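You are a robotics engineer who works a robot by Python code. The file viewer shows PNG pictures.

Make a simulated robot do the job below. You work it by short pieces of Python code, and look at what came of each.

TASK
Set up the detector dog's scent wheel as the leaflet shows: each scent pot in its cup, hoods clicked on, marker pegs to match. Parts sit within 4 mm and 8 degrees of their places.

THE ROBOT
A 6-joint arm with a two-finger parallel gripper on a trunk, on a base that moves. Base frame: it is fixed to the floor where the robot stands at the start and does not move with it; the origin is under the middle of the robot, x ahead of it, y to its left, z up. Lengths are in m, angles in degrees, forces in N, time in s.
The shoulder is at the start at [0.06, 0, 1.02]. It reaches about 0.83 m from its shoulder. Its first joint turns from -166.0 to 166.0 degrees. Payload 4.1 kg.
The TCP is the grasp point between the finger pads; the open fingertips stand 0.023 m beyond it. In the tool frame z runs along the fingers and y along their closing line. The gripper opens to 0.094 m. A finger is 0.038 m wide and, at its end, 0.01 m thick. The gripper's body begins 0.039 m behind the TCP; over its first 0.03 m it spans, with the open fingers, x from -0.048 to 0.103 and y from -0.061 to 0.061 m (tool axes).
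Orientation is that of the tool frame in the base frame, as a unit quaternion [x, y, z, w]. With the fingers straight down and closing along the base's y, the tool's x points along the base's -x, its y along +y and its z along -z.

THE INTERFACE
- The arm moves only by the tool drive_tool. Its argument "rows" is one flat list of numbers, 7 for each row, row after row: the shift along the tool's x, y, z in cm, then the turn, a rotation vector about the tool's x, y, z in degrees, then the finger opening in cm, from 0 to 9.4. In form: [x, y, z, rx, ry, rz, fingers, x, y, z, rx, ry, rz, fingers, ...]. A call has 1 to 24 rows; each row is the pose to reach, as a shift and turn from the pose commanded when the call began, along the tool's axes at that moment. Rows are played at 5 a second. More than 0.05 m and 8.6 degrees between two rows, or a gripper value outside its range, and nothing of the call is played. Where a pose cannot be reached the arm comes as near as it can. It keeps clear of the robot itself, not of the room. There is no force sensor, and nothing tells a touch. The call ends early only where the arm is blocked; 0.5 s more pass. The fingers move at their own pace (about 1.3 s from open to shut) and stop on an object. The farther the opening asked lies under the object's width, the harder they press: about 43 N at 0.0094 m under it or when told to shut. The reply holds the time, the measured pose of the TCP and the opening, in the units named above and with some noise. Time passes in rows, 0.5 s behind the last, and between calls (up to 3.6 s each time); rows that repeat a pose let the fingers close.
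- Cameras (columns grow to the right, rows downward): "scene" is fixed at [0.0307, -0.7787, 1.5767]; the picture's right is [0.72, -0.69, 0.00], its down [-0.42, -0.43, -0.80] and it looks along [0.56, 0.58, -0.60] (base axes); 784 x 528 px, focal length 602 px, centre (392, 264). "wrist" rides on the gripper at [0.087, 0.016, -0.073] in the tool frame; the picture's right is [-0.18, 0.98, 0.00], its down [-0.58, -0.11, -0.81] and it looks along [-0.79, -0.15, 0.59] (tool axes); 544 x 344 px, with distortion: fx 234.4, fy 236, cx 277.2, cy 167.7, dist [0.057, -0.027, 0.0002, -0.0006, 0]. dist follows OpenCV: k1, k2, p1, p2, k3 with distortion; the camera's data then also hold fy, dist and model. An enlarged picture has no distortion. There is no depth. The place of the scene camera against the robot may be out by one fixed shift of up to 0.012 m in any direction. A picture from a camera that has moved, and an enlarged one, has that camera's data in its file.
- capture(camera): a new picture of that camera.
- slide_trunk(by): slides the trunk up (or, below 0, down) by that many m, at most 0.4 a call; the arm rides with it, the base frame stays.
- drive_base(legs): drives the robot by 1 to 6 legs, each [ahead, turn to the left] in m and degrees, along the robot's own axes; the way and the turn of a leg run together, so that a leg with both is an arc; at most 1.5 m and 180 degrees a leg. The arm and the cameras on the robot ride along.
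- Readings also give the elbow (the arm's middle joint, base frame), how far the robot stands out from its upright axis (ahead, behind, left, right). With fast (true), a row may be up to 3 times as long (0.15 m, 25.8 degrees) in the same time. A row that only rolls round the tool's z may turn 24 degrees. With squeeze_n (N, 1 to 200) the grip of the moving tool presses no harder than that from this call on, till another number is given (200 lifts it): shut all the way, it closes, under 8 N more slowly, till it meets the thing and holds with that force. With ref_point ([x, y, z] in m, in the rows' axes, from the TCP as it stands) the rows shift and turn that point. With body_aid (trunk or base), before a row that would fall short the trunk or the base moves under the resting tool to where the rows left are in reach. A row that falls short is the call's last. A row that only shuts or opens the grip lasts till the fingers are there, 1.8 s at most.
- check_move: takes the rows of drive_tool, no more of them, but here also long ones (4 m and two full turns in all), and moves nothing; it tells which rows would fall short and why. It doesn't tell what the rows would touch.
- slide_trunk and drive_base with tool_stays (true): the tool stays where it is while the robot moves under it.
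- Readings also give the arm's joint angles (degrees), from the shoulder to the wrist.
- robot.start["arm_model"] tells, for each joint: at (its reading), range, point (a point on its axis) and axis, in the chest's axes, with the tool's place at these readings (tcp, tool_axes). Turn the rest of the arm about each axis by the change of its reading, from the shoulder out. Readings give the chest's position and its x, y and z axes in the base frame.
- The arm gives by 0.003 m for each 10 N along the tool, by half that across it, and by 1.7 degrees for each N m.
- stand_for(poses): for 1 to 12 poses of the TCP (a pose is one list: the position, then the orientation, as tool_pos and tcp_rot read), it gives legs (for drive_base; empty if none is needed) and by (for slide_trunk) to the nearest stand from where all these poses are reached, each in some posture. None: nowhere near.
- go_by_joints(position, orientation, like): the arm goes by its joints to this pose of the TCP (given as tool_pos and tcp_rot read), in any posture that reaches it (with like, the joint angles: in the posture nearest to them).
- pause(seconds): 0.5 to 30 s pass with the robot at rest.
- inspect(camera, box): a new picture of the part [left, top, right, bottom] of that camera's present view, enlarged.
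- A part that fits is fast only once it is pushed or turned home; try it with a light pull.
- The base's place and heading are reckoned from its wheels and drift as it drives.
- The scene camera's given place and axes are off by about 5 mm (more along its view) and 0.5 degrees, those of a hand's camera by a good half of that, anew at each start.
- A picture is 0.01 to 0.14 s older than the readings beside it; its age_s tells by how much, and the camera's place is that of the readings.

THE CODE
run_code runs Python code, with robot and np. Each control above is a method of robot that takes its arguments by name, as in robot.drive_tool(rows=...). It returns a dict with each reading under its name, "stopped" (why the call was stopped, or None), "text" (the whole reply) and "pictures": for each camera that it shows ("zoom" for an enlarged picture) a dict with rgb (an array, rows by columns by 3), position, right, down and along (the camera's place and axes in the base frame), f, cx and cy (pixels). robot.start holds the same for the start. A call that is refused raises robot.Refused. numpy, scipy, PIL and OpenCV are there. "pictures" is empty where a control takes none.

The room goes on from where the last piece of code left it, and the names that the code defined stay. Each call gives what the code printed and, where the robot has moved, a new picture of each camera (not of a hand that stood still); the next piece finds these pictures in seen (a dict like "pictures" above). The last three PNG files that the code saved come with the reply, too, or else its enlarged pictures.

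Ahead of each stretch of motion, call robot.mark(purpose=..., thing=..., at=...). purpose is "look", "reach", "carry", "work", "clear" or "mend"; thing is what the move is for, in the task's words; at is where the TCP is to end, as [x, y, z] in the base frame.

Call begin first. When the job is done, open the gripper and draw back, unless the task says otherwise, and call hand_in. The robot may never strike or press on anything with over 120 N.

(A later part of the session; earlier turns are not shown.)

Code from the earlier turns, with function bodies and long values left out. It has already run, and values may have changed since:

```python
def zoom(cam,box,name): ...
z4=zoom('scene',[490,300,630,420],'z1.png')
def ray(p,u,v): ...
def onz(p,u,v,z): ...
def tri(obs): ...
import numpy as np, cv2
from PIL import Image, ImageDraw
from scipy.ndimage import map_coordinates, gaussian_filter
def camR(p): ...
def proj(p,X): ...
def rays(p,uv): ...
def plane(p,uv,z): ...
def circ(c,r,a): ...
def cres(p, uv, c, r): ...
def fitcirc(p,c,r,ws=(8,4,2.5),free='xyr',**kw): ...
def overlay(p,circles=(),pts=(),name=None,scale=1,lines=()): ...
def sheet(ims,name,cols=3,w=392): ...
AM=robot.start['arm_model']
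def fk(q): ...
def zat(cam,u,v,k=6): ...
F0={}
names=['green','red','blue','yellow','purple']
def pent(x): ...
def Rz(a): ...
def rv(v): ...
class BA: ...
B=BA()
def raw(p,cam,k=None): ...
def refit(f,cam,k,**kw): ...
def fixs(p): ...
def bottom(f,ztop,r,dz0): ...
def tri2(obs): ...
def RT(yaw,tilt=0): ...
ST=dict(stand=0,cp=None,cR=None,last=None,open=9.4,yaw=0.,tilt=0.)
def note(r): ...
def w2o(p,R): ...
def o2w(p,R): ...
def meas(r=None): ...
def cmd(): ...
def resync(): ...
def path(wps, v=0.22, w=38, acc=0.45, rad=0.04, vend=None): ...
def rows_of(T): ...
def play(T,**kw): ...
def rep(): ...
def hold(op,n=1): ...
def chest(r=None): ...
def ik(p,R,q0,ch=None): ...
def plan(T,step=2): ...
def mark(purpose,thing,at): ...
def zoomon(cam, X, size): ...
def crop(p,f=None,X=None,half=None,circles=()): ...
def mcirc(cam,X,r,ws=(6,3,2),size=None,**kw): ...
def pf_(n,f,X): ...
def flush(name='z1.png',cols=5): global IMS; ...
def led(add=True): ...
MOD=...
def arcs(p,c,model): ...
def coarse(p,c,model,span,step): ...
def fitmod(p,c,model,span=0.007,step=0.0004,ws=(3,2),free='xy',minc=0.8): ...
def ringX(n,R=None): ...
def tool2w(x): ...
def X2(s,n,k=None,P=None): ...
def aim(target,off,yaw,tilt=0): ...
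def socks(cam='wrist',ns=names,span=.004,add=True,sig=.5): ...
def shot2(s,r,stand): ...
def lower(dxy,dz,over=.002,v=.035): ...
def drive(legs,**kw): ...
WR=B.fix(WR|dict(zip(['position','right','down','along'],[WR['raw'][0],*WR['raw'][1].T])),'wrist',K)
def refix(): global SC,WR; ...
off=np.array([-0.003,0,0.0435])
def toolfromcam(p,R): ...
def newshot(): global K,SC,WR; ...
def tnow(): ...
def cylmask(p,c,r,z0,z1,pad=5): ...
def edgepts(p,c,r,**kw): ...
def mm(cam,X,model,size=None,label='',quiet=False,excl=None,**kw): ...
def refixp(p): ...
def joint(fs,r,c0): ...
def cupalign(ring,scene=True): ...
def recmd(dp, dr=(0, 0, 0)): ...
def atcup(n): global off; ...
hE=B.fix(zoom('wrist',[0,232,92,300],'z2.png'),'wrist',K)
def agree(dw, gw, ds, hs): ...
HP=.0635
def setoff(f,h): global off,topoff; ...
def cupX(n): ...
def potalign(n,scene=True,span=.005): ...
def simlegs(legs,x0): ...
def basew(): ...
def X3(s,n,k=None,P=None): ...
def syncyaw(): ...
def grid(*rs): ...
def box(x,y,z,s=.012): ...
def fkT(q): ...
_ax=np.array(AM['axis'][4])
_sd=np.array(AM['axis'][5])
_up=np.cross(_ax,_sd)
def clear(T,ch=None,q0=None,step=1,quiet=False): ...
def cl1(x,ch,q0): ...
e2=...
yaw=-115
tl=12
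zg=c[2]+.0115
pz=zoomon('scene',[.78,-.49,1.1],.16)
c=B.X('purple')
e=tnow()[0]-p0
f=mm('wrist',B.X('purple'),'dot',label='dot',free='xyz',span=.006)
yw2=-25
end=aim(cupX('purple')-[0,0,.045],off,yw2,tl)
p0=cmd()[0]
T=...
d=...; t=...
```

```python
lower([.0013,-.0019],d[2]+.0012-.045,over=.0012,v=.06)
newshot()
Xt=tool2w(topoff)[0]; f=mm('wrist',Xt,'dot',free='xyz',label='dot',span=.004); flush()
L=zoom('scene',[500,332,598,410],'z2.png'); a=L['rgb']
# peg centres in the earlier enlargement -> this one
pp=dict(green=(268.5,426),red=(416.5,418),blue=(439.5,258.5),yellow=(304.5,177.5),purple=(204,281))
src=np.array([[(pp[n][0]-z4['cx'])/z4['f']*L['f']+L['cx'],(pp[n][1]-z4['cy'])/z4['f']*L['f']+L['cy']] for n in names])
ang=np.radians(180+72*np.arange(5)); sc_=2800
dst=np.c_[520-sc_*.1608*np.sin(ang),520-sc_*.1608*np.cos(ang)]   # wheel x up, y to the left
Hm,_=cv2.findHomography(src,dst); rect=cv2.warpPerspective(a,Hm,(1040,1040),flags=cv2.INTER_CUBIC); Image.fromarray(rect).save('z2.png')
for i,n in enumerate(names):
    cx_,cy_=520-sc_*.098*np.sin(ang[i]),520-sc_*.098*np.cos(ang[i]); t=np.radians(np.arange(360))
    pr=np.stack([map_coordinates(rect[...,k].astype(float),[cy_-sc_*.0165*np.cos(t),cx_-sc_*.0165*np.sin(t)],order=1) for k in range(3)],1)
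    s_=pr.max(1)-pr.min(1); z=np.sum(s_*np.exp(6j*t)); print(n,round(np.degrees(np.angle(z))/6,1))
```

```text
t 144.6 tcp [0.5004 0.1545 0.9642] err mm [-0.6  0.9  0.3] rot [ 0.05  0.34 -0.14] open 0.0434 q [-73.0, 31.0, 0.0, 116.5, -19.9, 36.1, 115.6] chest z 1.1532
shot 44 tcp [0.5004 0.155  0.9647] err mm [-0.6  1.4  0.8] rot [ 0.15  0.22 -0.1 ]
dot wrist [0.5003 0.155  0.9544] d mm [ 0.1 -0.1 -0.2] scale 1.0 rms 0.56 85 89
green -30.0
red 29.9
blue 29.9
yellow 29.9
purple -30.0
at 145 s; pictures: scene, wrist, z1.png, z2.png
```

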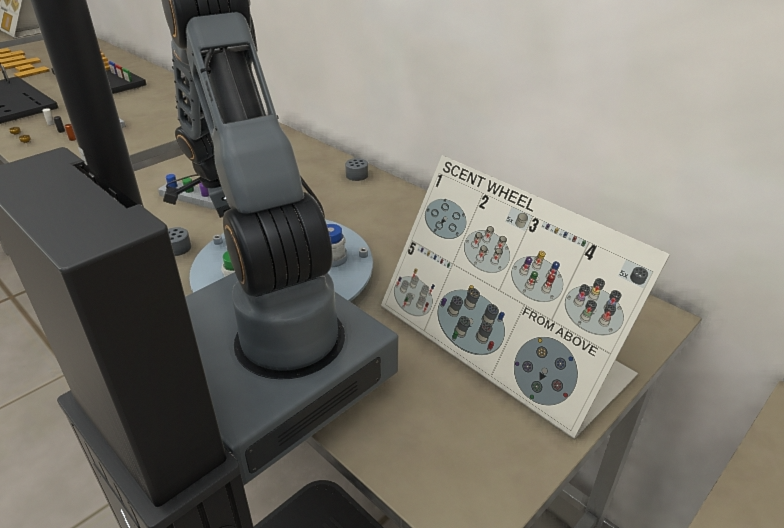

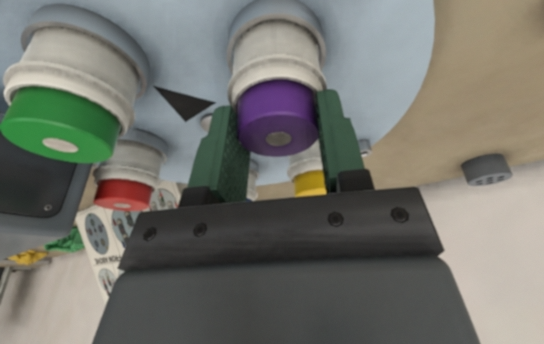

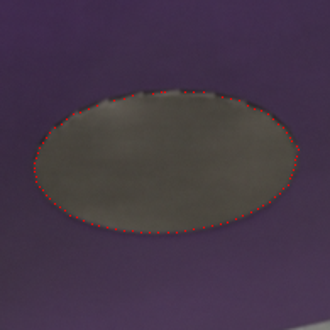

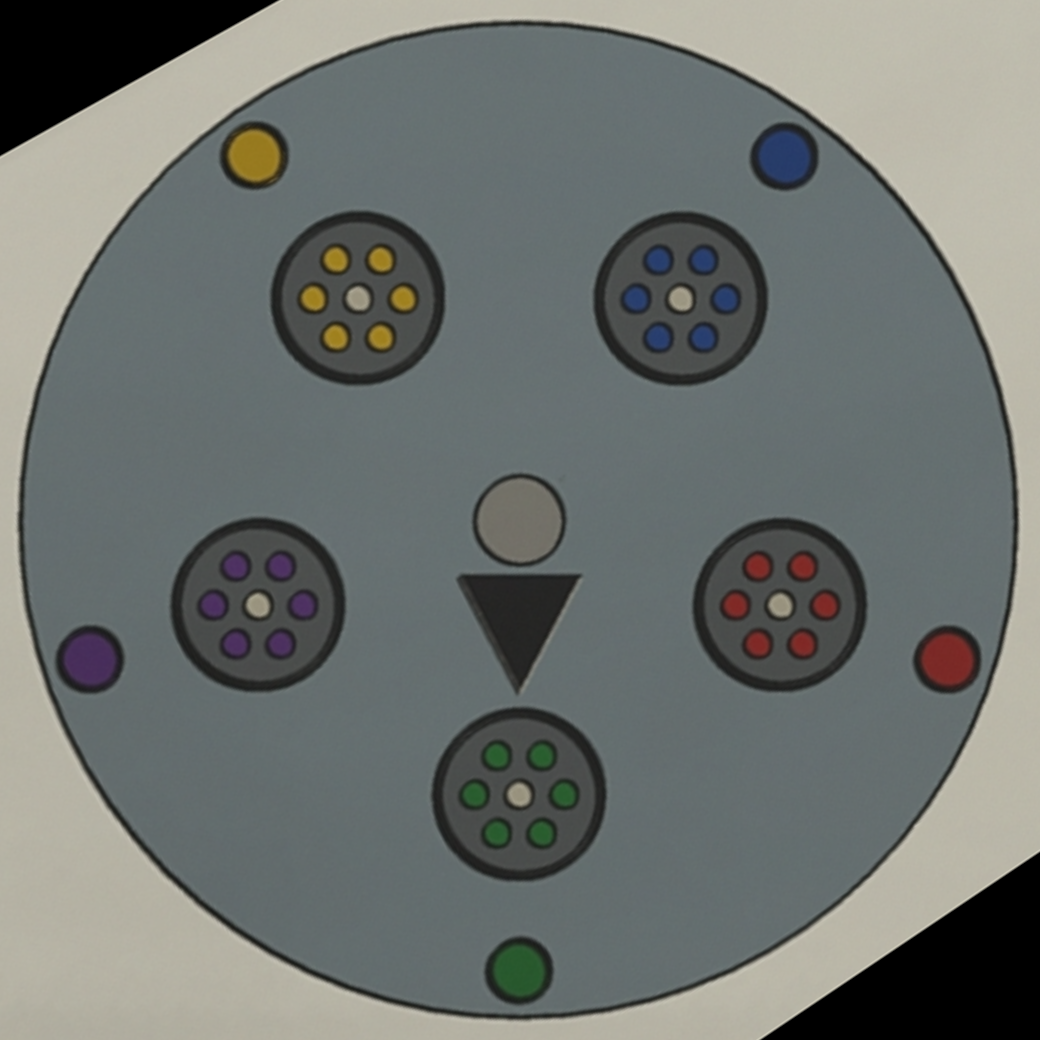

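```python
def rectleaf(p,y0,y1,s0,s1,k=9000):
    ys=np.arange(y0,y1,-1/k); ss=np.arange(s1,s0,-1/k); Y,Sg=np.meshgrid(ys,ss); e=np.array([.146,0,.262]); e/=np.linalg.norm(e)
    X=np.array([.609,0,.853])+Sg[...,None]*e+Y[...,None]*np.array([0,1,0]); q=proj(p,X.reshape(-1,3)).reshape(*Y.shape,2).astype(np.float32)-.5
    return cv2.remap(p['rgb'],q[...,0],q[...,1],cv2.INTER_CUBIC)
refix()
L=B.fix(zoom('scene',[410,280,540,367],'z2.png'),'scene',K)
Image.fromarray(rectleaf(L,-.245,-.405,.01,.135,8000)).save('z2.png')
L2=B.fix(zoom('scene',[560,250,690,337],'z3.png'),'scene',K)
Image.fromarray(rectleaf(L2,-.44,-.555,.13,.262,8000)).save('z3.png')
```

```text
at 145 s; pictures: z2.png, z3.png
```

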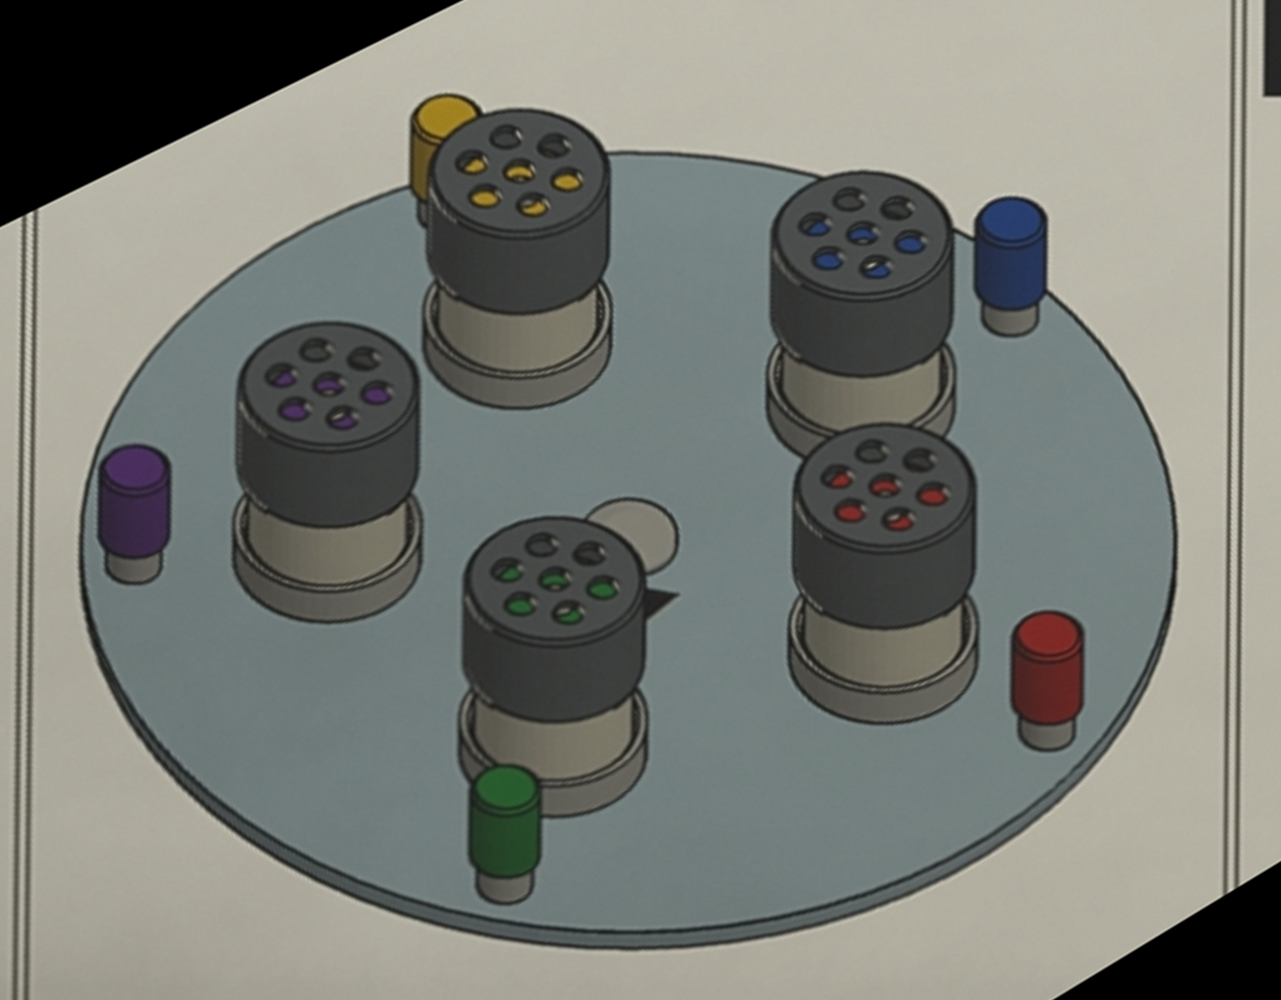

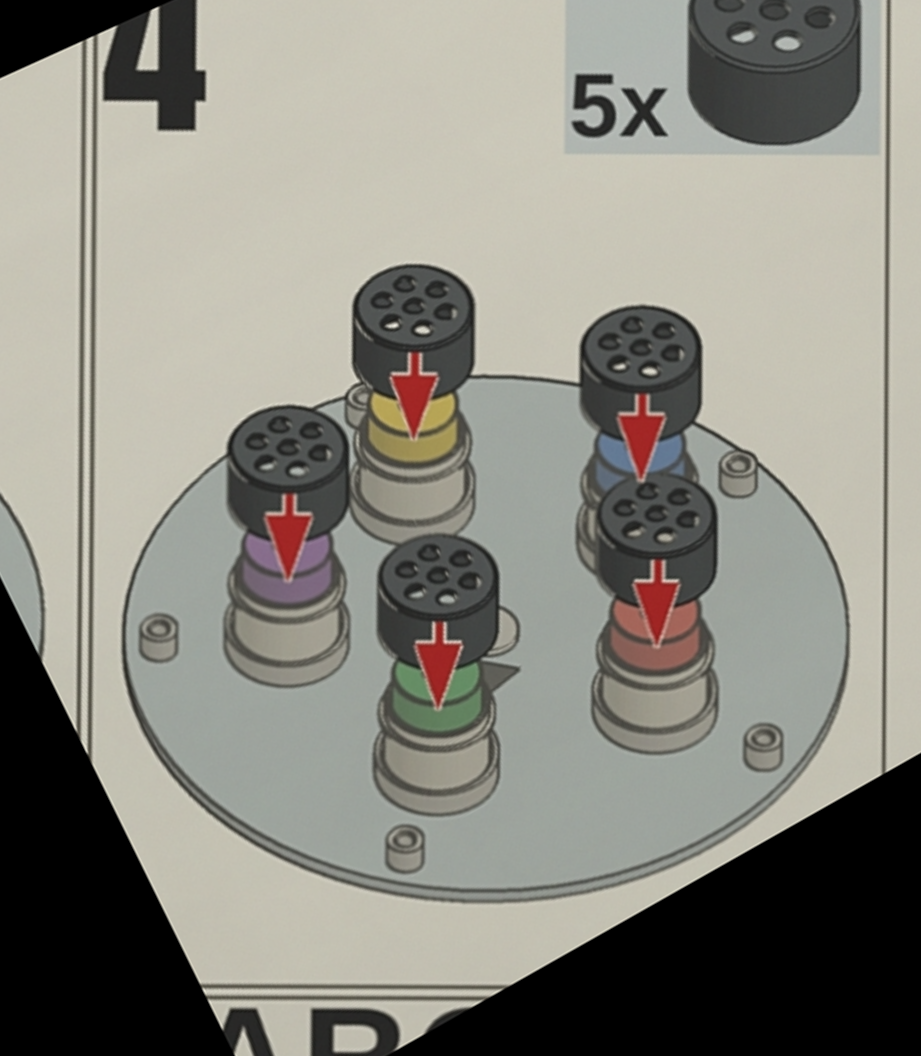

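```python
def holeang(p,c):
    t=np.radians(np.arange(360)); s_=0
    for r in (.0145,.0162,.018):
        q=proj(p,circ(c,r,t))-.5; s_=s_+map_coordinates(p['rgb'].astype(float).mean(2),[q[:,1],q[:,0]],order=1,mode='nearest')
    med=np.percentile(s_,[15,85]); s_=np.clip(s_,*med)
    return np.degrees(np.angle(np.sum(-s_*np.exp(6j*t))))/6
HA={}
for n in ['hoodA','hoodB','hoodC']: HA[n]=holeang(fixs(F0[n]['p']),B.X(n))
HA['hoodD']=holeang(refixp(e2),B.X('hoodD')); HA['hoodE']=holeang(refixp(hE),B.X('hoodE')); print(HA)
WANT=30+np.degrees(B.par['wheel'][3])-180
def placeyaw(pickyaw,ha,near): 
    y=pickyaw+WANT-ha; return y+60*round((near-y)/60)
_u=_up if _up[2]<0 else -_up
parts=[box((-.22,0),(-.03,.03),(-.035,.035)),box((-.035,.035),(-.05,.05),(-.035,.035))]+[box((x_-.01,x_),(-w_,w_),(-.045,d_)) for x_,w_,d_ in zip(np.linspace(-.21,-.37,17),np.interp(np.arange(17),[0,7],[.036,.055]),np.interp(np.arange(17),[0,8],[.04,.085]))]
FORE=np.array(AM['point'][5])+np.vstack(parts)@np.array([_ax,_sd,_u])
for n in ['hoodD','hoodE']:
    for yw in (-20,-40,-60):
        for tl_ in (0,5,10):
            q,e,a,b,xm=cl1(np.r_[B.X(n)[:2],.881,yw,tl_],chest(),[10,60,0,65,0,45,50]); print(n,yw,tl_,round(a,3),round(b,3),round(xm,3),q.round(0))
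```

```text
Traceback (most recent call last):
  File "code80", line 10, in <module>
    HA['hoodD']=holeang(refixp(e2),B.X('hoodD')); HA['hoodE']=holeang(refixp(hE),B.X('hoodE')); print(HA)
                        ~~~~~~^^^^
  File "code39", line 23, in refixp
    q=dict(p); q.update(position=p['raw'][0],right=p['raw'][1][:,0],down=p['raw'][1][:,1],along=p['raw'][1][:,2]); return B.fix(q,p['cam'],p['shot'])
TypeError: 'numpy.float64' object is not iterable
at 145 s; pictures: none, as the robot has not moved
```

```python
HA['hoodE']=holeang(refixp(hE),B.X('hoodE')); print(HA)
WANT=30+np.degrees(B.par['wheel'][3])-180
def placeyaw(pickyaw,ha,near): 
    y=pickyaw+WANT-ha; return y+60*round((near-y)/60)
_u=_up if _up[2]<0 else -_up
parts=[box((-.22,0),(-.03,.03),(-.035,.035)),box((-.035,.035),(-.05,.05),(-.035,.035))]+[box((x_-.01,x_),(-w_,w_),(-.045,d_)) for x_,w_,d_ in zip(np.linspace(-.21,-.37,17),np.interp(np.arange(17),[0,7],[.036,.055]),np.interp(np.arange(17),[0,8],[.04,.085]))]
FORE=np.array(AM['point'][5])+np.vstack(parts)@np.array([_ax,_sd,_u])
for n in ['hoodD','hoodE']:
    for yw in (-20,-40,-60):
        for tl_ in (0,5,10):
            q,e,a,b,xm=cl1(np.r_[B.X(n)[:2],.881,yw,tl_],chest(),[10,60,0,65,0,45,50]); print(n,yw,tl_,round(a,3),round(b,3),round(xm,3),q.round(0))
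```

```text
{'hoodA': np.float64(-11.00292546958967), 'hoodB': np.float64(3.1796925857731186), 'hoodC': np.float64(7.612430544980128), 'hoodE': np.float64(22.00428040186343)}
hoodD -20 0 0.03 0.049 0.952 [ 1. 59.  0. 79. -0. 42. 20.]
hoodD -20 5 0.022 0.049 0.947 [ 0. 57.  0. 84. -3. 35. 23.]
hoodD -20 10 0.013 0.048 0.942 [-1. 55.  0. 88. -8. 28. 28.]
hoodD -40 0 0.03 0.056 0.956 [ 1. 59.  0. 79. -0. 42. 40.]
hoodD -40 5 0.022 0.053 0.952 [-0. 57.  0. 83. -6. 36. 46.]
hoodD -40 10 0.013 0.049 0.948 [ -2.  56.   0.  86. -13.  31.  53.]
hoodD -60 0 0.03 0.046 0.96 [ 1. 59.  0. 79. -0. 42. 60.]
hoodD -60 5 0.024 0.045 0.958 [-1. 58.  0. 82. -7. 38. 67.]
hoodD -60 10 0.015 0.044 0.957 [ -2.  57.   0.  84. -15.  36.  76.]
hoodE -20 0 0.027 0.092 1.009 [12. 71.  0. 53. -0. 56.  9.]
hoodE -20 5 0.03 0.087 1.004 [12. 68.  0. 60. -1. 47. 10.]
hoodE -20 10 0.03 0.081 0.999 [12. 65.  0. 66. -3. 39. 11.]
hoodE -40 0 0.027 0.098 1.013 [12. 71.  0. 53. -0. 56. 29.]
hoodE -40 5 0.032 0.093 1.009 [11. 68.  0. 59. -3. 48. 32.]
hoodE -40 10 0.032 0.088 1.005 [11. 66.  0. 65. -8. 41. 36.]
hoodE -60 0 0.027 0.119 1.017 [12. 71.  0. 53. -0. 56. 49.]
hoodE -60 5 0.032 0.115 1.015 [11. 69.  0. 58. -5. 50. 53.]
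hoodE -60 10 0.031 0.111 1.013 [ 10.  67.   0.  62. -11.  45.  59.]
at 145 s; pictures: none, as the robot has not moved
```

```python
p0=cmd()[0]
mark('clear','purple scent pot',p0+[0,0,.05]); play(hold(6.6))
c=B.X('hoodD'); yaw=-65; tl=0; zg=c[2]-.005
mark('reach','hood',np.r_[c[:2],zg])
T=path([(np.r_[p0[:2],1.03],-25,12,6.6),([.885,.03,1.025],-60,0,8),(np.r_[c[:2],1.0],yaw,0,8),(np.r_[c[:2],.935],yaw,tl,8)],rad=[.04,.13,.05])
q=clear(T,step=3); print(len(T))
t=robot.check_move(rows=rows_of(T))['text']; assert t.startswith('every'),t
play(T)
MOD['hole']=[(0,.00485,0,359)]
def athood(n,free='xys'):
    newshot()
    f=mm('wrist',B.X(n),[(0,.00485,0,359),(0,.0285,100,260)],label=n,span=.007,size=.04)
    HA[n]=holeang(f['p'],f['c']); print('holes',HA[n])
    f=mm('wrist',f['c'],'hole',label=n,free=free,span=.002); return f
f=athood('hoodD'); 
for dz,r,a0,a1 in [(0,.0285,100,260),(-.0355,.0298,-60,60),(-.0015,.0298,-70,70)]:
    g=mm('wrist',f['c']+[0,0,dz],[(0,r,a0,a1)],label='edge',free='s',span=0,ws=(6,3,2))
flush()
```

```text
t 145.4 tcp [0.5004 0.1547 0.964 ] err mm [-0.6  1.1  0.1] rot [ 0.05  0.34 -0.14] open 0.0664 q [-73.0, 31.0, 0.0, 116.5, -20.0, 36.1, 115.6] chest z 1.1532
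0 [  0.501   0.154   0.975 -25.     12.   ] [-73.  29.   0. 117. -20.  37. 115.] e 0.0 fore 0.349 hand 0.273 xmax 0.550
3 [  0.566   0.133   1.029 -30.956   9.958] [-62.  23.   0. 114. -14.  44. 105.] e 0.0 fore 0.305 hand 0.243 xmax 0.619
6 [  0.686   0.094   1.028 -41.84    6.226] [-45.  29.   0. 104.  -9.  47.  94.] e 0.0 fore 0.211 hand 0.177 xmax 0.744
9 [  0.804   0.052   1.026 -52.662   2.547] [-31.  40.   0.  86.  -3.  54.  86.] e 0.0 fore 0.153 hand 0.134 xmax 0.868
12 [  0.881  -0.042   1.018 -60.947   0.193] [-18.  46.   0.  76.  -0.  58.  80.] e 0.0 fore 0.114 hand 0.096 xmax 0.948
15 [  0.892  -0.166   1.005 -64.004   0.   ] [-5. 44.  0. 82.  0. 54. 70.] e 0.0 fore 0.098 hand 0.071 xmax 0.959
18 [  0.893  -0.215   0.943 -65.      0.   ] [ 1. 51.  0. 82.  0. 47. 65.] e 0.0 fore 0.062 hand 0.055 xmax 0.960
19 [  0.893  -0.215   0.935 -65.      0.   ] [ 1. 52.  0. 82.  0. 47. 65.] e 0.0 fore 0.058 hand 0.054 xmax 0.960
least clearance [0.058 0.054]
20
t 149.9 tcp [ 0.892  -0.2155  0.9352] err mm [-1.3 -0.6  0.2] rot [ 0.04 -0.16  0.13] open 0.0798 q [0.7, 51.6, 0.0, 82.0, 0.1, 46.2, 65.0] chest z 1.1532
shot 45 tcp [ 0.8933 -0.2144  0.9355] err mm [0.  0.4 0.5] rot [ 0.01 -0.25  0.12]
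hoodD wrist [ 0.8942 -0.2152  0.8853] d mm [ 0.9 -0.3  0. ] scale 1.0 rms 0.39 106 129
holes -18.49352966310279
hoodD wrist [ 0.8942 -0.2151  0.8853] d mm [-0.1  0.   0. ] scale 1.0084 rms 0.27 89 89
edge wrist [ 0.8942 -0.2151  0.8853] d mm [0. 0. 0.] scale 0.9804 rms 0.47 33 37
edge wrist [ 0.8942 -0.2151  0.8498] d mm [0. 0. 0.] scale 0.9922 rms 0.28 28 28
edge wrist [ 0.8942 -0.2151  0.8838] d mm [0. 0. 0.] scale 0.9869 rms 0.31 32 34
at 150 s; pictures: scene, wrist, z1.png
```

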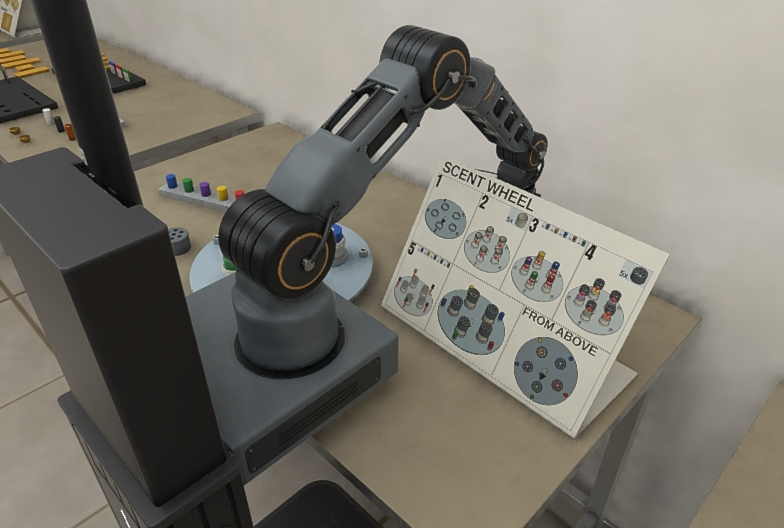

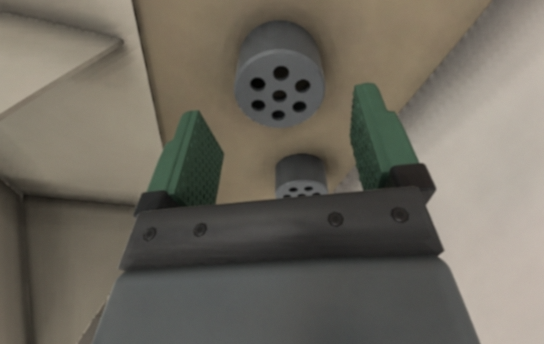

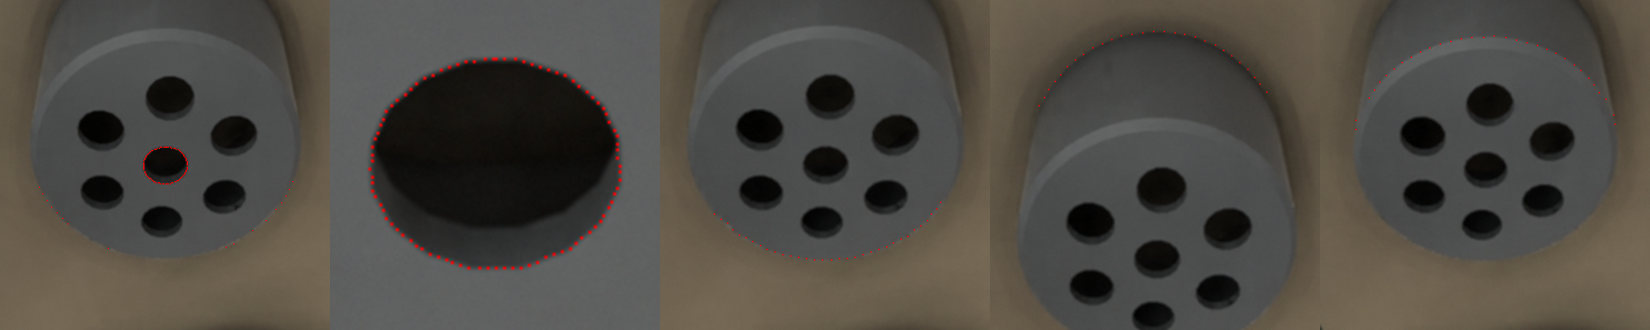

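```python
HH=.035; RH=.0295
def griphood(n,f,sq=40):
    p0=cmd()[0]; e=tnow()[0]-p0
    play(path([(np.r_[f['c'][:2]-e[:2],B.X(n)[2]-.005],ST['yaw'],ST['tilt'],7.8)],v=.09))
    play(hold(0),squeeze_n=sq)
    newshot()
    g=mm('wrist',f['c'],'hole',label='held',free='xys',span=.004); setoff(g,HH); flush(); return g
g=griphood('hoodD',f)
yw2=placeyaw(yaw,HA['hoodD'],-30); print(yw2)
ZSEAT=.9627-HH
def hoodend(n,yw): return aim(np.r_[cupX(n)[:2],ZSEAT],off,yw,0)
end=hoodend('blue',yw2)
mark('carry','hood',end)
p0=cmd()[0]
T=path([(np.r_[p0[:2],1.0],yaw,0,0),([.87,.03,1.02],-50,0,0),(np.r_[end[:2],1.03],yw2,0,0),(end+[0,0,.036],yw2,0,0)],rad=[.06,.13,.04],v=.21,vend=(.07,.015))
clear(T,step=3); print(len(T)); t=robot.check_move(rows=rows_of(T))['text']; assert t.startswith('every'),t
```

```text
t 151.6 tcp [ 0.8934 -0.2155  0.8798] err mm [-0.7  0.1 -0.5] rot [-0.1   0.06  0.07] open 0.0778 q [0.7, 58.8, 0.0, 79.4, 0.1, 41.8, 65.0] chest z 1.1532
t 153.3 tcp [ 0.8934 -0.2154  0.8798] err mm [-0.7  0.2 -0.5] rot [-0.1   0.06  0.07] open 0.0581 q [0.7, 58.8, 0.0, 79.3, 0.0, 41.9, 65.1] chest z 1.1532
shot 46 tcp [ 0.8936 -0.2153  0.8785] err mm [-0.5  0.3 -1.8] rot [0.04 0.01 0.11]
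held wrist [ 0.8933 -0.214   0.8853] d mm [-0.9  1.2  0. ] scale 0.9906 rms 0.3 89 89
top in tool [ 0.0013  0.0003 -0.0068]
-15.061439710211502
0 [  0.894  -0.216   0.891 -65.      0.   ] [ 1. 57.  0. 80. -0. 43. 65.] e 0.0 fore 0.036 hand 0.047 xmax 0.961
3 [  0.892  -0.192   0.993 -63.581   0.   ] [-2. 45.  0. 82. -0. 52. 66.] e 0.0 fore 0.092 hand 0.067 xmax 0.959
6 [  0.879  -0.072   1.012 -56.096   0.   ] [-15.  45.   0.  80.  -0.  55.  72.] e 0.0 fore 0.103 hand 0.079 xmax 0.945
9 [  0.803   0.015   1.022 -41.249   0.   ] [-27.  37.   0.  91.  -0.  52.  69.] e 0.0 fore 0.119 hand 0.092 xmax 0.870
12 [  0.68    0.013   1.027 -24.076   0.   ] [-35.  21.   0. 117.  -0.  42.  60.] e 0.0 fore 0.124 hand 0.092 xmax 0.750
15 [  0.614   0.007   1.    -15.061   0.   ] [-40.  18.   0. 129.  -0.  33.  56.] e 0.0 fore 0.146 hand 0.100 xmax 0.684
16 [  0.614   0.007   0.992 -15.061   0.   ] [-40.  19.   0. 130.  -0.  32.  56.] e 0.0 fore 0.144 hand 0.098 xmax 0.684
least clearance [0.036 0.047]
17
at 153 s; pictures: scene, wrist, z1.png
```

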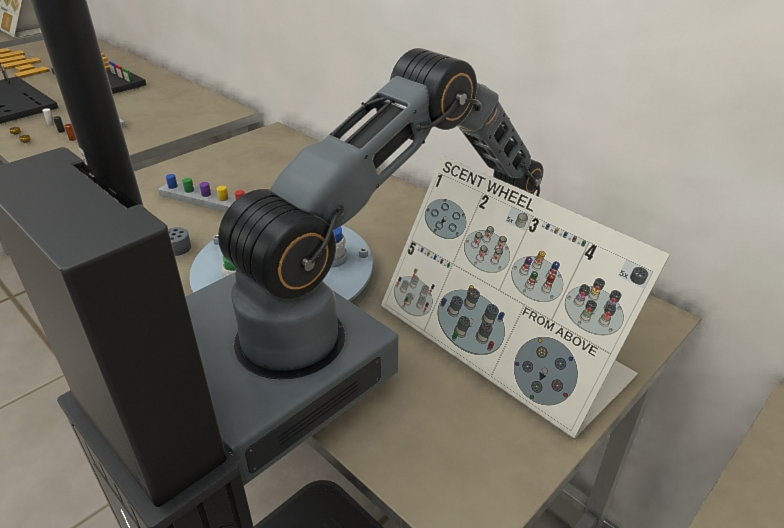

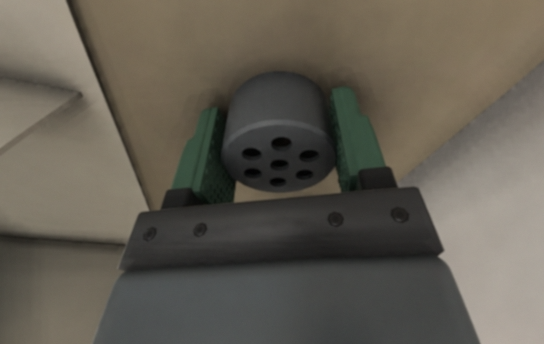

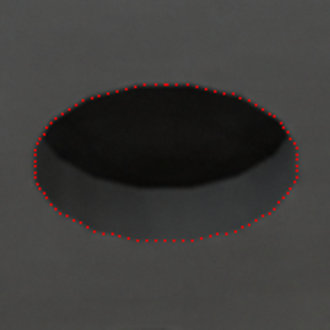

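```python
play(T)
def holes7(p,c,ha=None,rho=None):
    ha=holeang(p,c) if ha is None else ha; P=[]
    for k in range(7):
        a=np.radians(ha+60*k); x=c+(np.array([np.cos(a),np.sin(a),0])*.0161 if k<6 else 0)
        f=fitmod(p,x,MOD['hole'],span=.0012,step=.0003,free='xys',ws=(2.5,1.5)); P.append(f['c'])
    P=np.array(P); m=P.mean(0); r=np.linalg.norm(P[:6]-m,axis=1); ang=np.degrees(np.angle(np.mean(np.exp(6j*np.arctan2(*(P[:6]-m)[:,1::-1].T)))))/6
    if rho: m=p['position']+(m-p['position'])*rho/r.mean()
    return m,r.mean(),r.std(),ang
for n in ['hoodC','hoodA']: print(n,holes7(fixs(F0[n]['p']),B.X(n)))
newshot(); Xt=tool2w(topoff)[0]
p=zoomon('wrist',Xt,.03); print(Xt,holes7(p,Xt))
p=zoomon('wrist',cupX('blue')+[-.01,0,.015],.05); overlay(p,name='z2.png',scale=2,circles=[(cupX('blue'),.025),(cupX('blue')+[0,0,.0172],.022),(cupX('blue')-[0,0,.0085],.028),(Xt-[0,0,HH],RH)])
```

```text
t 157.1 tcp [0.6138 0.008  0.992 ] err mm [-0.5  1.   0.1] rot [ 0.34 -0.04 -0.05] open 0.0581 q [-40.2, 18.8, 0.0, 129.8, 0.3, 31.1, 56.0] chest z 1.1532
hoodC (array([ 0.4754, -0.2362,  0.8853]), np.float64(0.016003752794368817), np.float64(2.331564850780149e-06), np.float64(7.603822222992819))
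hoodA (array([0.4269, 0.3069, 0.8853]), np.float64(0.016009872263774174), np.float64(1.2242224916197302e-05), np.float64(-10.937992275189506))
shot 47 tcp [0.6137 0.0079 0.9913] err mm [-0.6  0.9 -0.6] rot [ 0.32 -0.1  -0.04]
[0.6125 0.0082 0.9981] (array([0.6125, 0.0085, 0.9981]), np.float64(0.0157102117491299), np.float64(5.716209654802345e-05), np.float64(-28.86152172429757))
at 157 s; pictures: scene, wrist, z2.png
```

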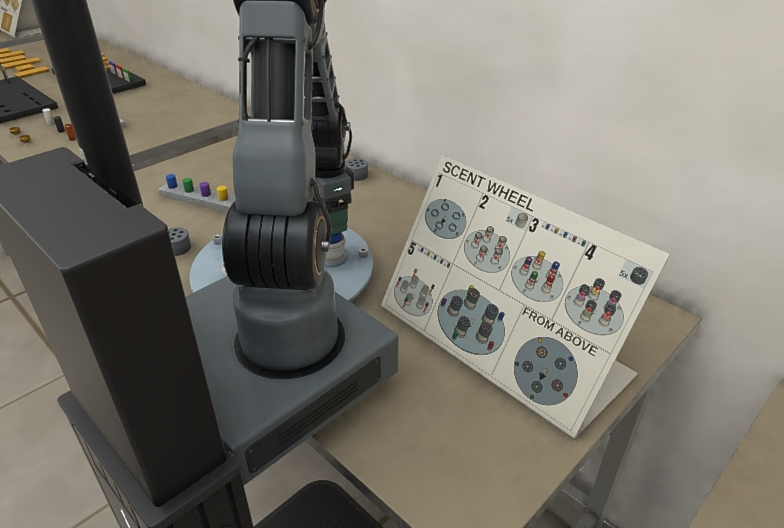

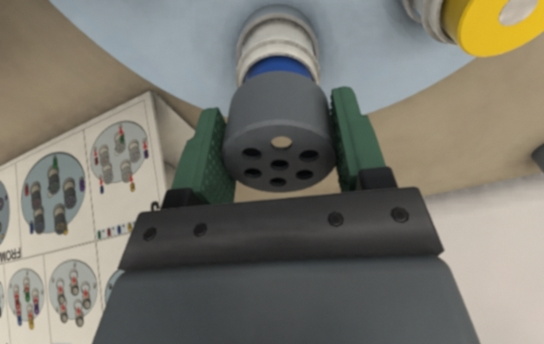

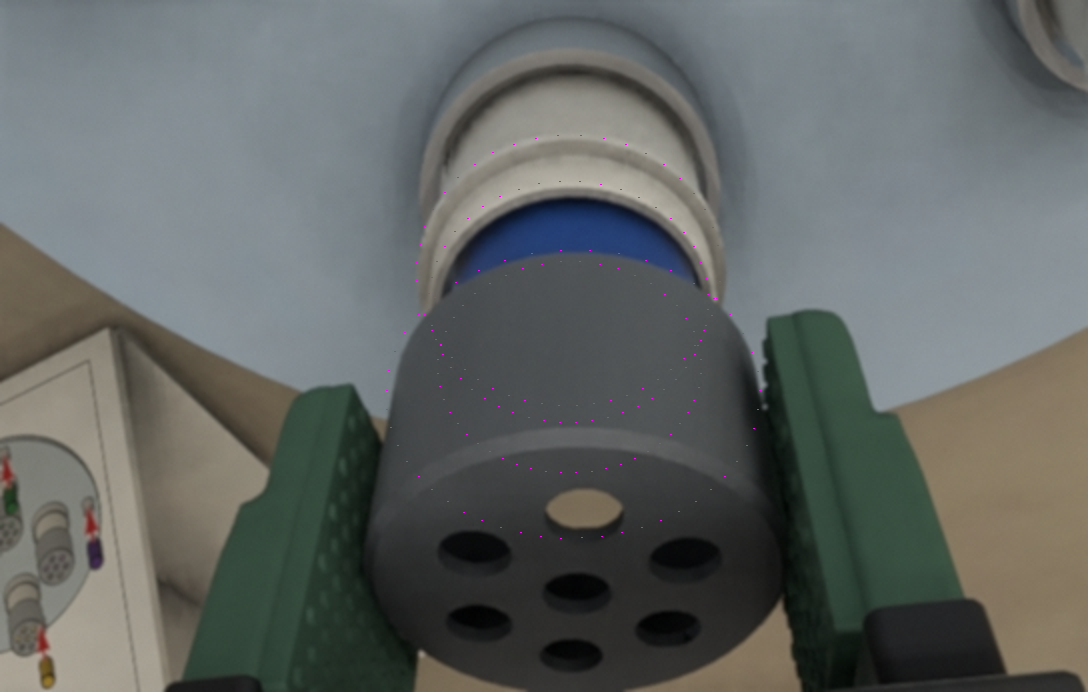

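```python
def heldhood():
    global off,topoff
    Xt=tool2w(topoff)[0]; p=zoomon('wrist',Xt,.03); m,r,sd,ang=holes7(p,Xt,rho=.016)
    tp,tR=tnow(); topoff=tR.T@(m-tp); off=tR.T@(m-[0,0,HH]-tp); print('hood top',m,'in tool',topoff,'sd',round(sd*1e3,2),'holes',round(ang%60,1)); return m
def hoodalign(n,scene=False):
    newshot(); m=heldhood()
    g=mm('wrist',m-[0,0,HH],[(0,RH,-60,60)],free='xy',label='foot',span=.002)
    fr=mm('wrist',cupX(n),[(0,.0234,-55,55),(0,.0250,-60,60),(-.036,.0304,-70,70)],label='cup',span=.005,excl=(g['c'],RH+.0005,g['c'][2],g['c'][2]+HH),size=.045)
    d=fr['c']-g['c']; print('wrist says move',(d*1000).round(1))
    if scene:
        h=mm('scene',g['c']+np.r_[(cupX(n)-fr['c'])[:2],0],[(0,RH,-85,85)],free='xy',label='foot',span=.003)
        if h: print('scene says move',((cupX(n)-h['c'])*1000).round(1))
    flush(); return d,g['c'][2]
d,zf=hoodalign('blue',True)
```

```text
shot 48 tcp [0.6137 0.0079 0.9913] err mm [-0.6  0.9 -0.6] rot [ 0.32 -0.1  -0.04]
hood top [0.6141 0.0078 0.9968] in tool [-0.0004 -0.     -0.0055] sd 0.06 holes 31.1
foot wrist [0.6137 0.0081 0.9618] d mm [-0.4  0.3  0. ] scale 1.0 rms 0.46 26 30
cup wrist [0.6142 0.0076 0.9353] d mm [1.1 0.2 0. ] scale 1.0 rms 0.5 69 79
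wrist says move [  0.5  -0.4 -26.5]
foot scene [0.6158 0.0048 0.9618] d mm [ 3.2 -3.1  0. ] scale 1.0 rms 0.71 20 27
scene says move [ -2.7   2.6 -26.5]
at 157 s; pictures: z1.png
```

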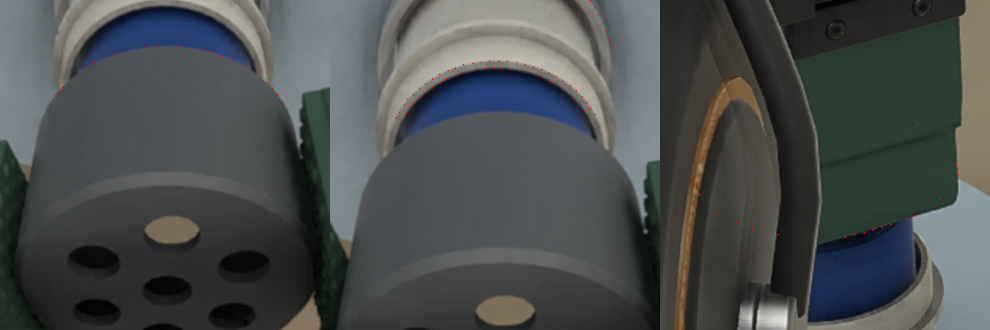

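```python
def presshood(n,d,zf,over=.006):
    p0=cmd()[0]; dd=np.r_[d[:2],0]; y=ST['yaw']; dz=ZSEAT-zf
    mark('work','hood',p0+dd+[0,0,dz])
    play(path([(p0+dd-[0,0,.008],y,0,0),(p0+dd+[0,0,dz-over],y,0,0)],v=.05,rad=.003,vend=(.018,.012+over)))
    newshot(); return heldhood()
m=presshood('blue',[.0003,-.0003],zf)
def cupz(n,label='ring'):
    # ring (fixed) and the cup's bead seen from the wrist
    a=mm('wrist',B.X('ring_'+n),[(0,.0304,-70,70),(-.014,.0304,-60,60)],label='ring',span=.003,size=.045)
    return a
a=cupz('blue'); flush()
p=zoomon('wrist',cupX('blue')+[-.015,0,-.015],.04); overlay(p,name='z2.png',scale=2); PRESSED=p
p=zoomon('scene',cupX('blue'),.05); overlay(p,name='z3.png')
```

```text
t 159.1 tcp [0.6138 0.0069 0.9583] err mm [-0.8  0.2  6.5] rot [ 0.36  0.07 -0.05] open 0.0581 q [-40.0, 24.6, 0.0, 129.6, 0.5, 25.6, 55.7] chest z 1.1523
shot 49 tcp [0.6132 0.0084 0.9579] err mm [-1.4  1.6  6. ] rot [ 0.3  -0.05 -0.14]
hood top [0.6137 0.0082 0.9633] in tool [-0.0005 -0.     -0.0054] sd 0.05 holes 31.1
ring wrist [0.6149 0.0067 0.8993] d mm [ 1.9 -0.7  0. ] scale 1.0 rms 0.65 29 39
at 159 s; pictures: scene, wrist, z1.png, z2.png, z3.png
```

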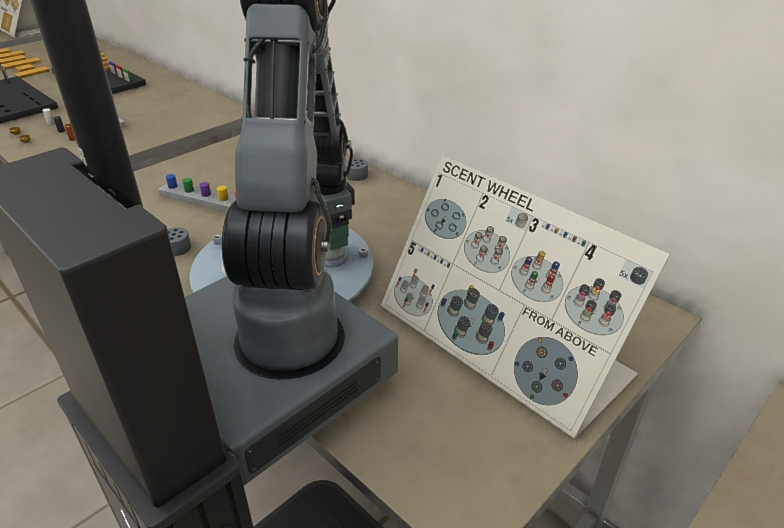

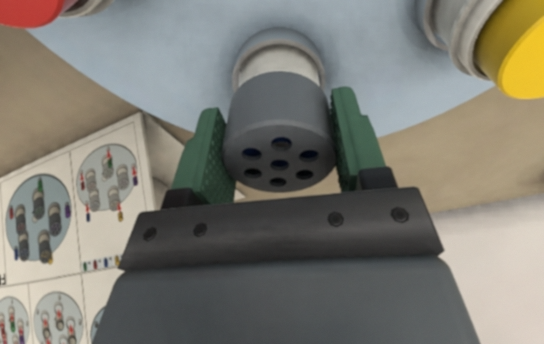

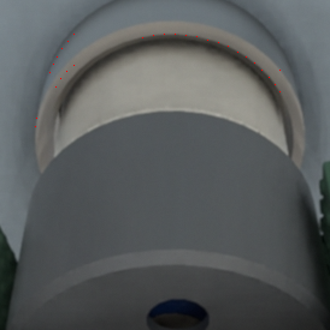

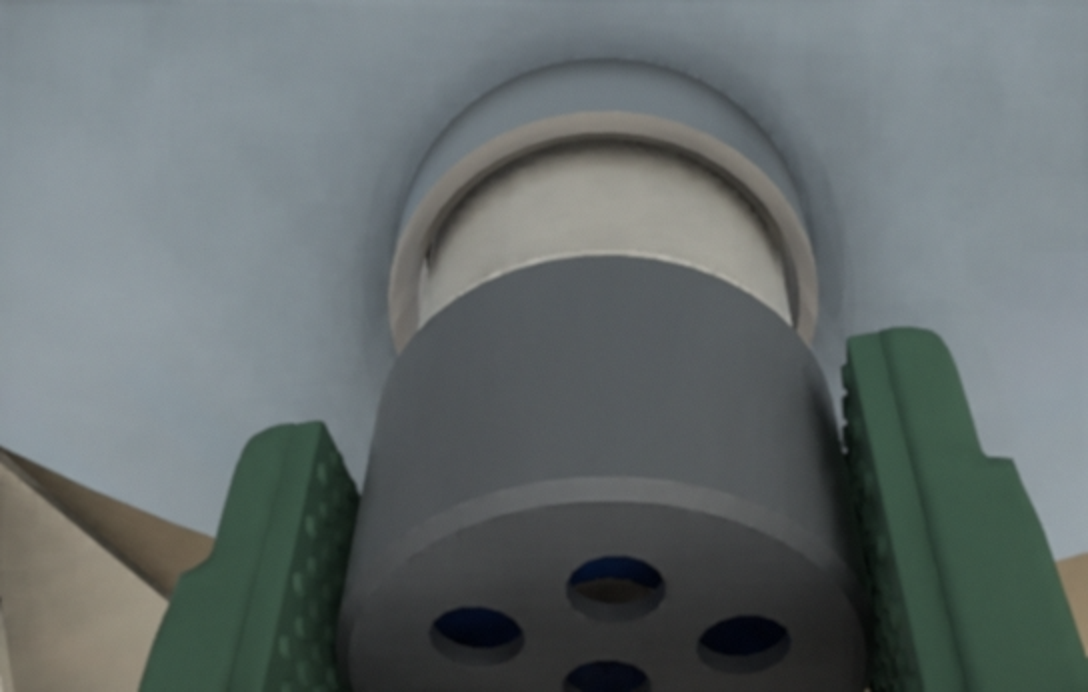

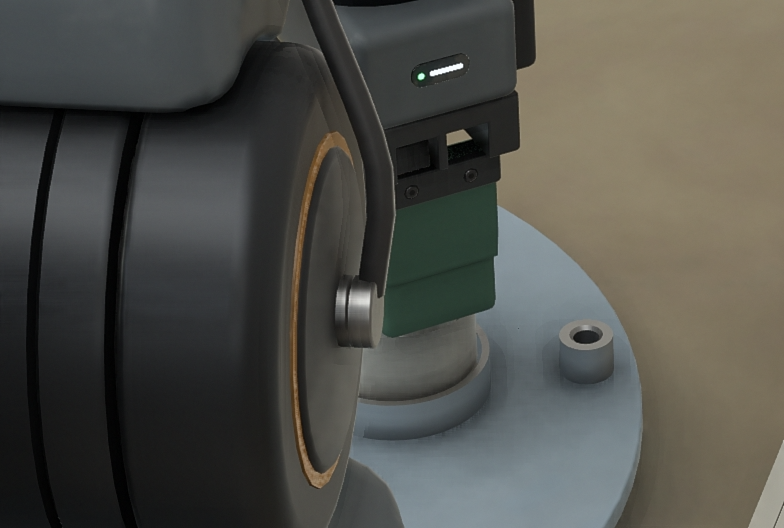

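```python
def sliver(m):
    p=zoomon('wrist',m+(WR['position']-m)*[1,1,0]/np.linalg.norm((WR['position']-m)[:2])*.03-[0,0,.045],.02); return overlay(p)
def pull(n,m0,up=.003):
    s0=sliver(m0); p0=cmd()[0]; e=tnow()[0][2]-p0[2]; y=ST['yaw']
    play(path([(p0+[0,0,e+up],y,0,0)],v=.03))
    newshot(); m=heldhood(); print('rose mm',round((m[2]-m0[2])*1e3,1)); sheet([s0,sliver(m)],'z2.png',cols=2,w=700); return m
m1=pull('blue',m)
p=zoomon('scene',cupX('blue'),.05); overlay(p,name='z3.png')
```

```text
t 160.0 tcp [0.6131 0.0078 0.9615] err mm [-1.5  1.1  0.6] rot [ 0.11 -0.01  0.07] open 0.0581 q [-40.2, 23.9, 0.0, 129.8, 0.2, 26.1, 56.1] chest z 1.1533
shot 50 tcp [0.6135 0.0075 0.9596] err mm [-1.2  0.8 -1.2] rot [ 0.18  0.04 -0.05]
hood top [0.6139 0.0074 0.965 ] in tool [-0.0005 -0.     -0.0054] sd 0.03 holes 31.3
rose mm 1.7
at 160 s; pictures: scene, wrist, z2.png, z3.png
```

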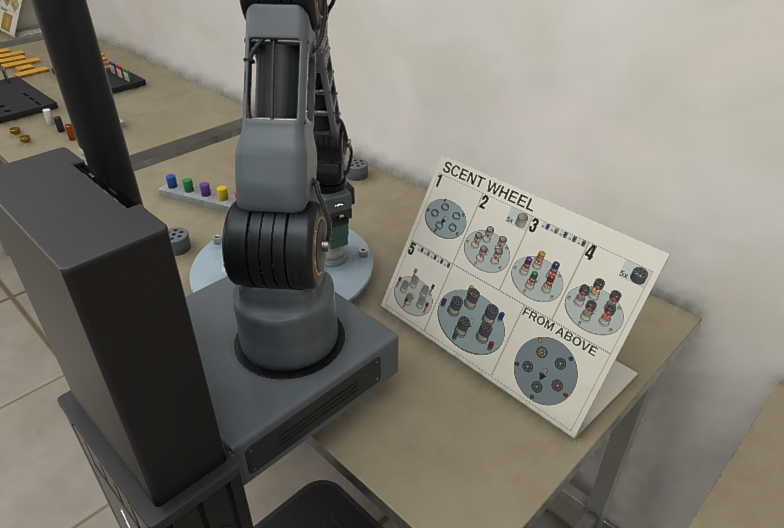

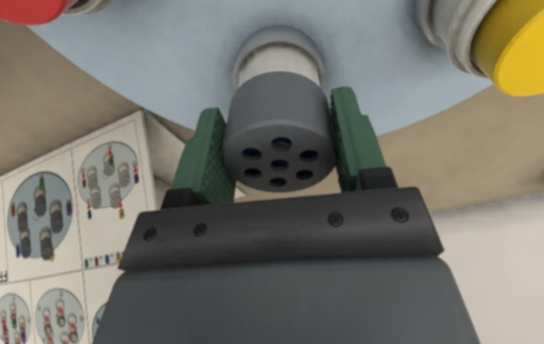

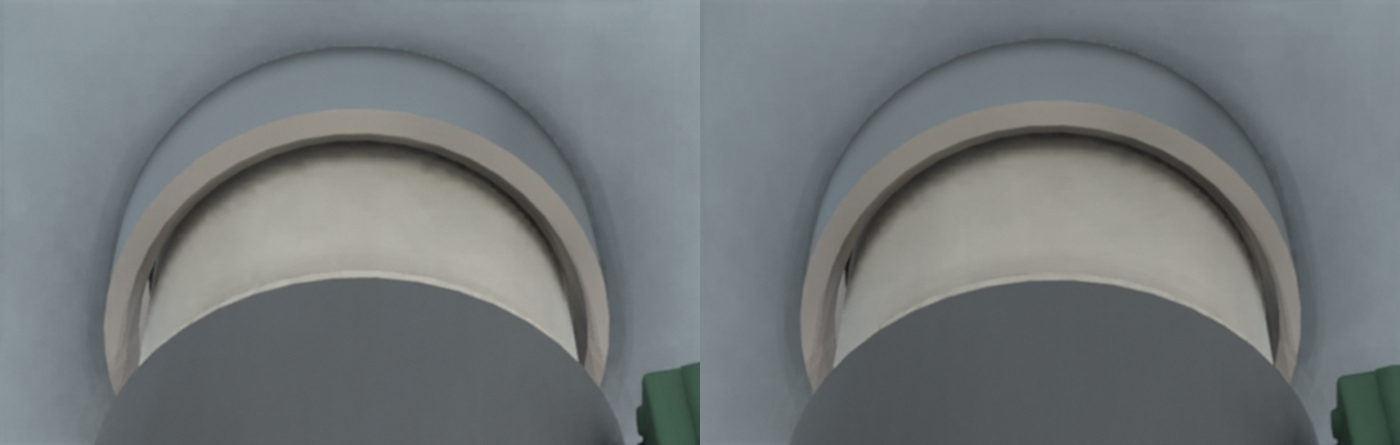

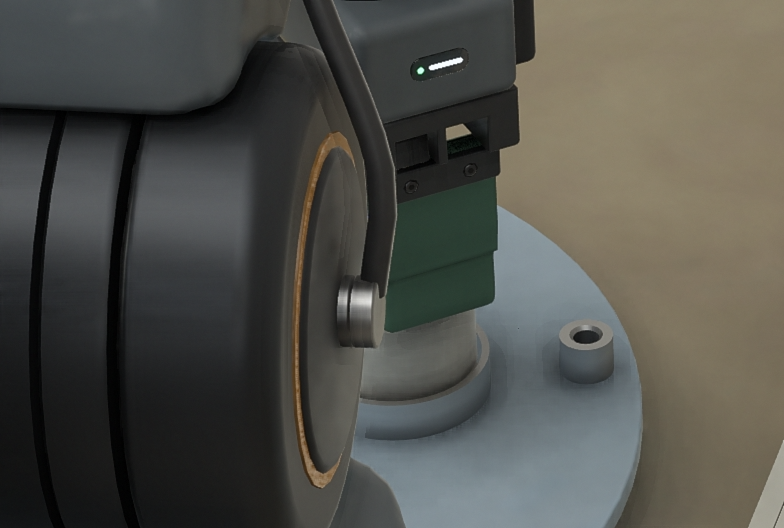

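```python
def setdown(thing,dz,op):
    p0=cmd()[0]; y=ST['yaw']; t=ST['tilt']; p1=p0-[0,0,dz]
    mark('clear',thing,p1+[0,0,.06])
    play(np.array([np.r_[p1,y,t,0],np.r_[p1,y,t,op]]))
setdown('hood',.0035,8.0)
p0=cmd()[0]
c=B.X('hoodE'); yaw=-30; tl=0; zg=c[2]-.005
print(placeyaw(yaw,HA['hoodE'],-20))
mark('reach','hood',np.r_[c[:2],zg])
T=path([(np.r_[p0[:2],1.025],ST['yaw'],0,8),([.90,.03,1.02],-30,0,8),(np.r_[c[:2],1.0],yaw,0,8),(np.r_[c[:2],.935],yaw,tl,8)],rad=[.04,.14,.05])
q=clear(T,step=3); print(len(T))
t=robot.check_move(rows=rows_of(T))['text']; assert t.startswith('every'),t
```

```text
t 160.8 tcp [0.614  0.0071 0.9572] err mm [-0.6  0.4 -0.2] rot [ 0.11 -0.01  0.07] open 0.08 q [-40.2, 24.5, 0.0, 129.8, 0.2, 25.6, 56.1] chest z 1.1535
-20.559249775177722
0 [  0.615   0.007   0.969 -15.061   0.   ] [-40.  23.   0. 130.   0.  28.  56.] e 0.0 fore 0.136 hand 0.092 xmax 0.683
3 [  0.688   0.013   1.024 -18.882   0.   ] [-34.  22.   0. 116.   0.  42.  54.] e 0.0 fore 0.120 hand 0.087 xmax 0.757
6 [  0.817   0.016   1.021 -25.61    0.   ] [-26.  39.   0.  88.   0.  53.  53.] e 0.0 fore 0.122 hand 0.104 xmax 0.884
9 [  0.909  -0.066   1.015 -29.791   0.   ] [-14.  50.   0.  69.   0.  60.  45.] e 0.0 fore 0.114 hand 0.105 xmax 0.971
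12 [  0.931  -0.194   1.008 -30.      0.   ] [-1. 51.  0. 69.  0. 60. 32.] e 0.0 fore 0.113 hand 0.083 xmax 0.992
15 [  0.948  -0.319   0.992 -30.      0.   ] [11. 58.  0. 59.  0. 63. 20.] e 0.0 fore 0.099 hand 0.103 xmax 1.010
18 [  0.95   -0.335   0.935 -30.      0.   ] [12. 65.  0. 56.  0. 59. 19.] e 0.0 fore 0.061 hand 0.104 xmax 1.012
least clearance [0.061 0.083]
19
at 161 s; pictures: scene, wrist
```

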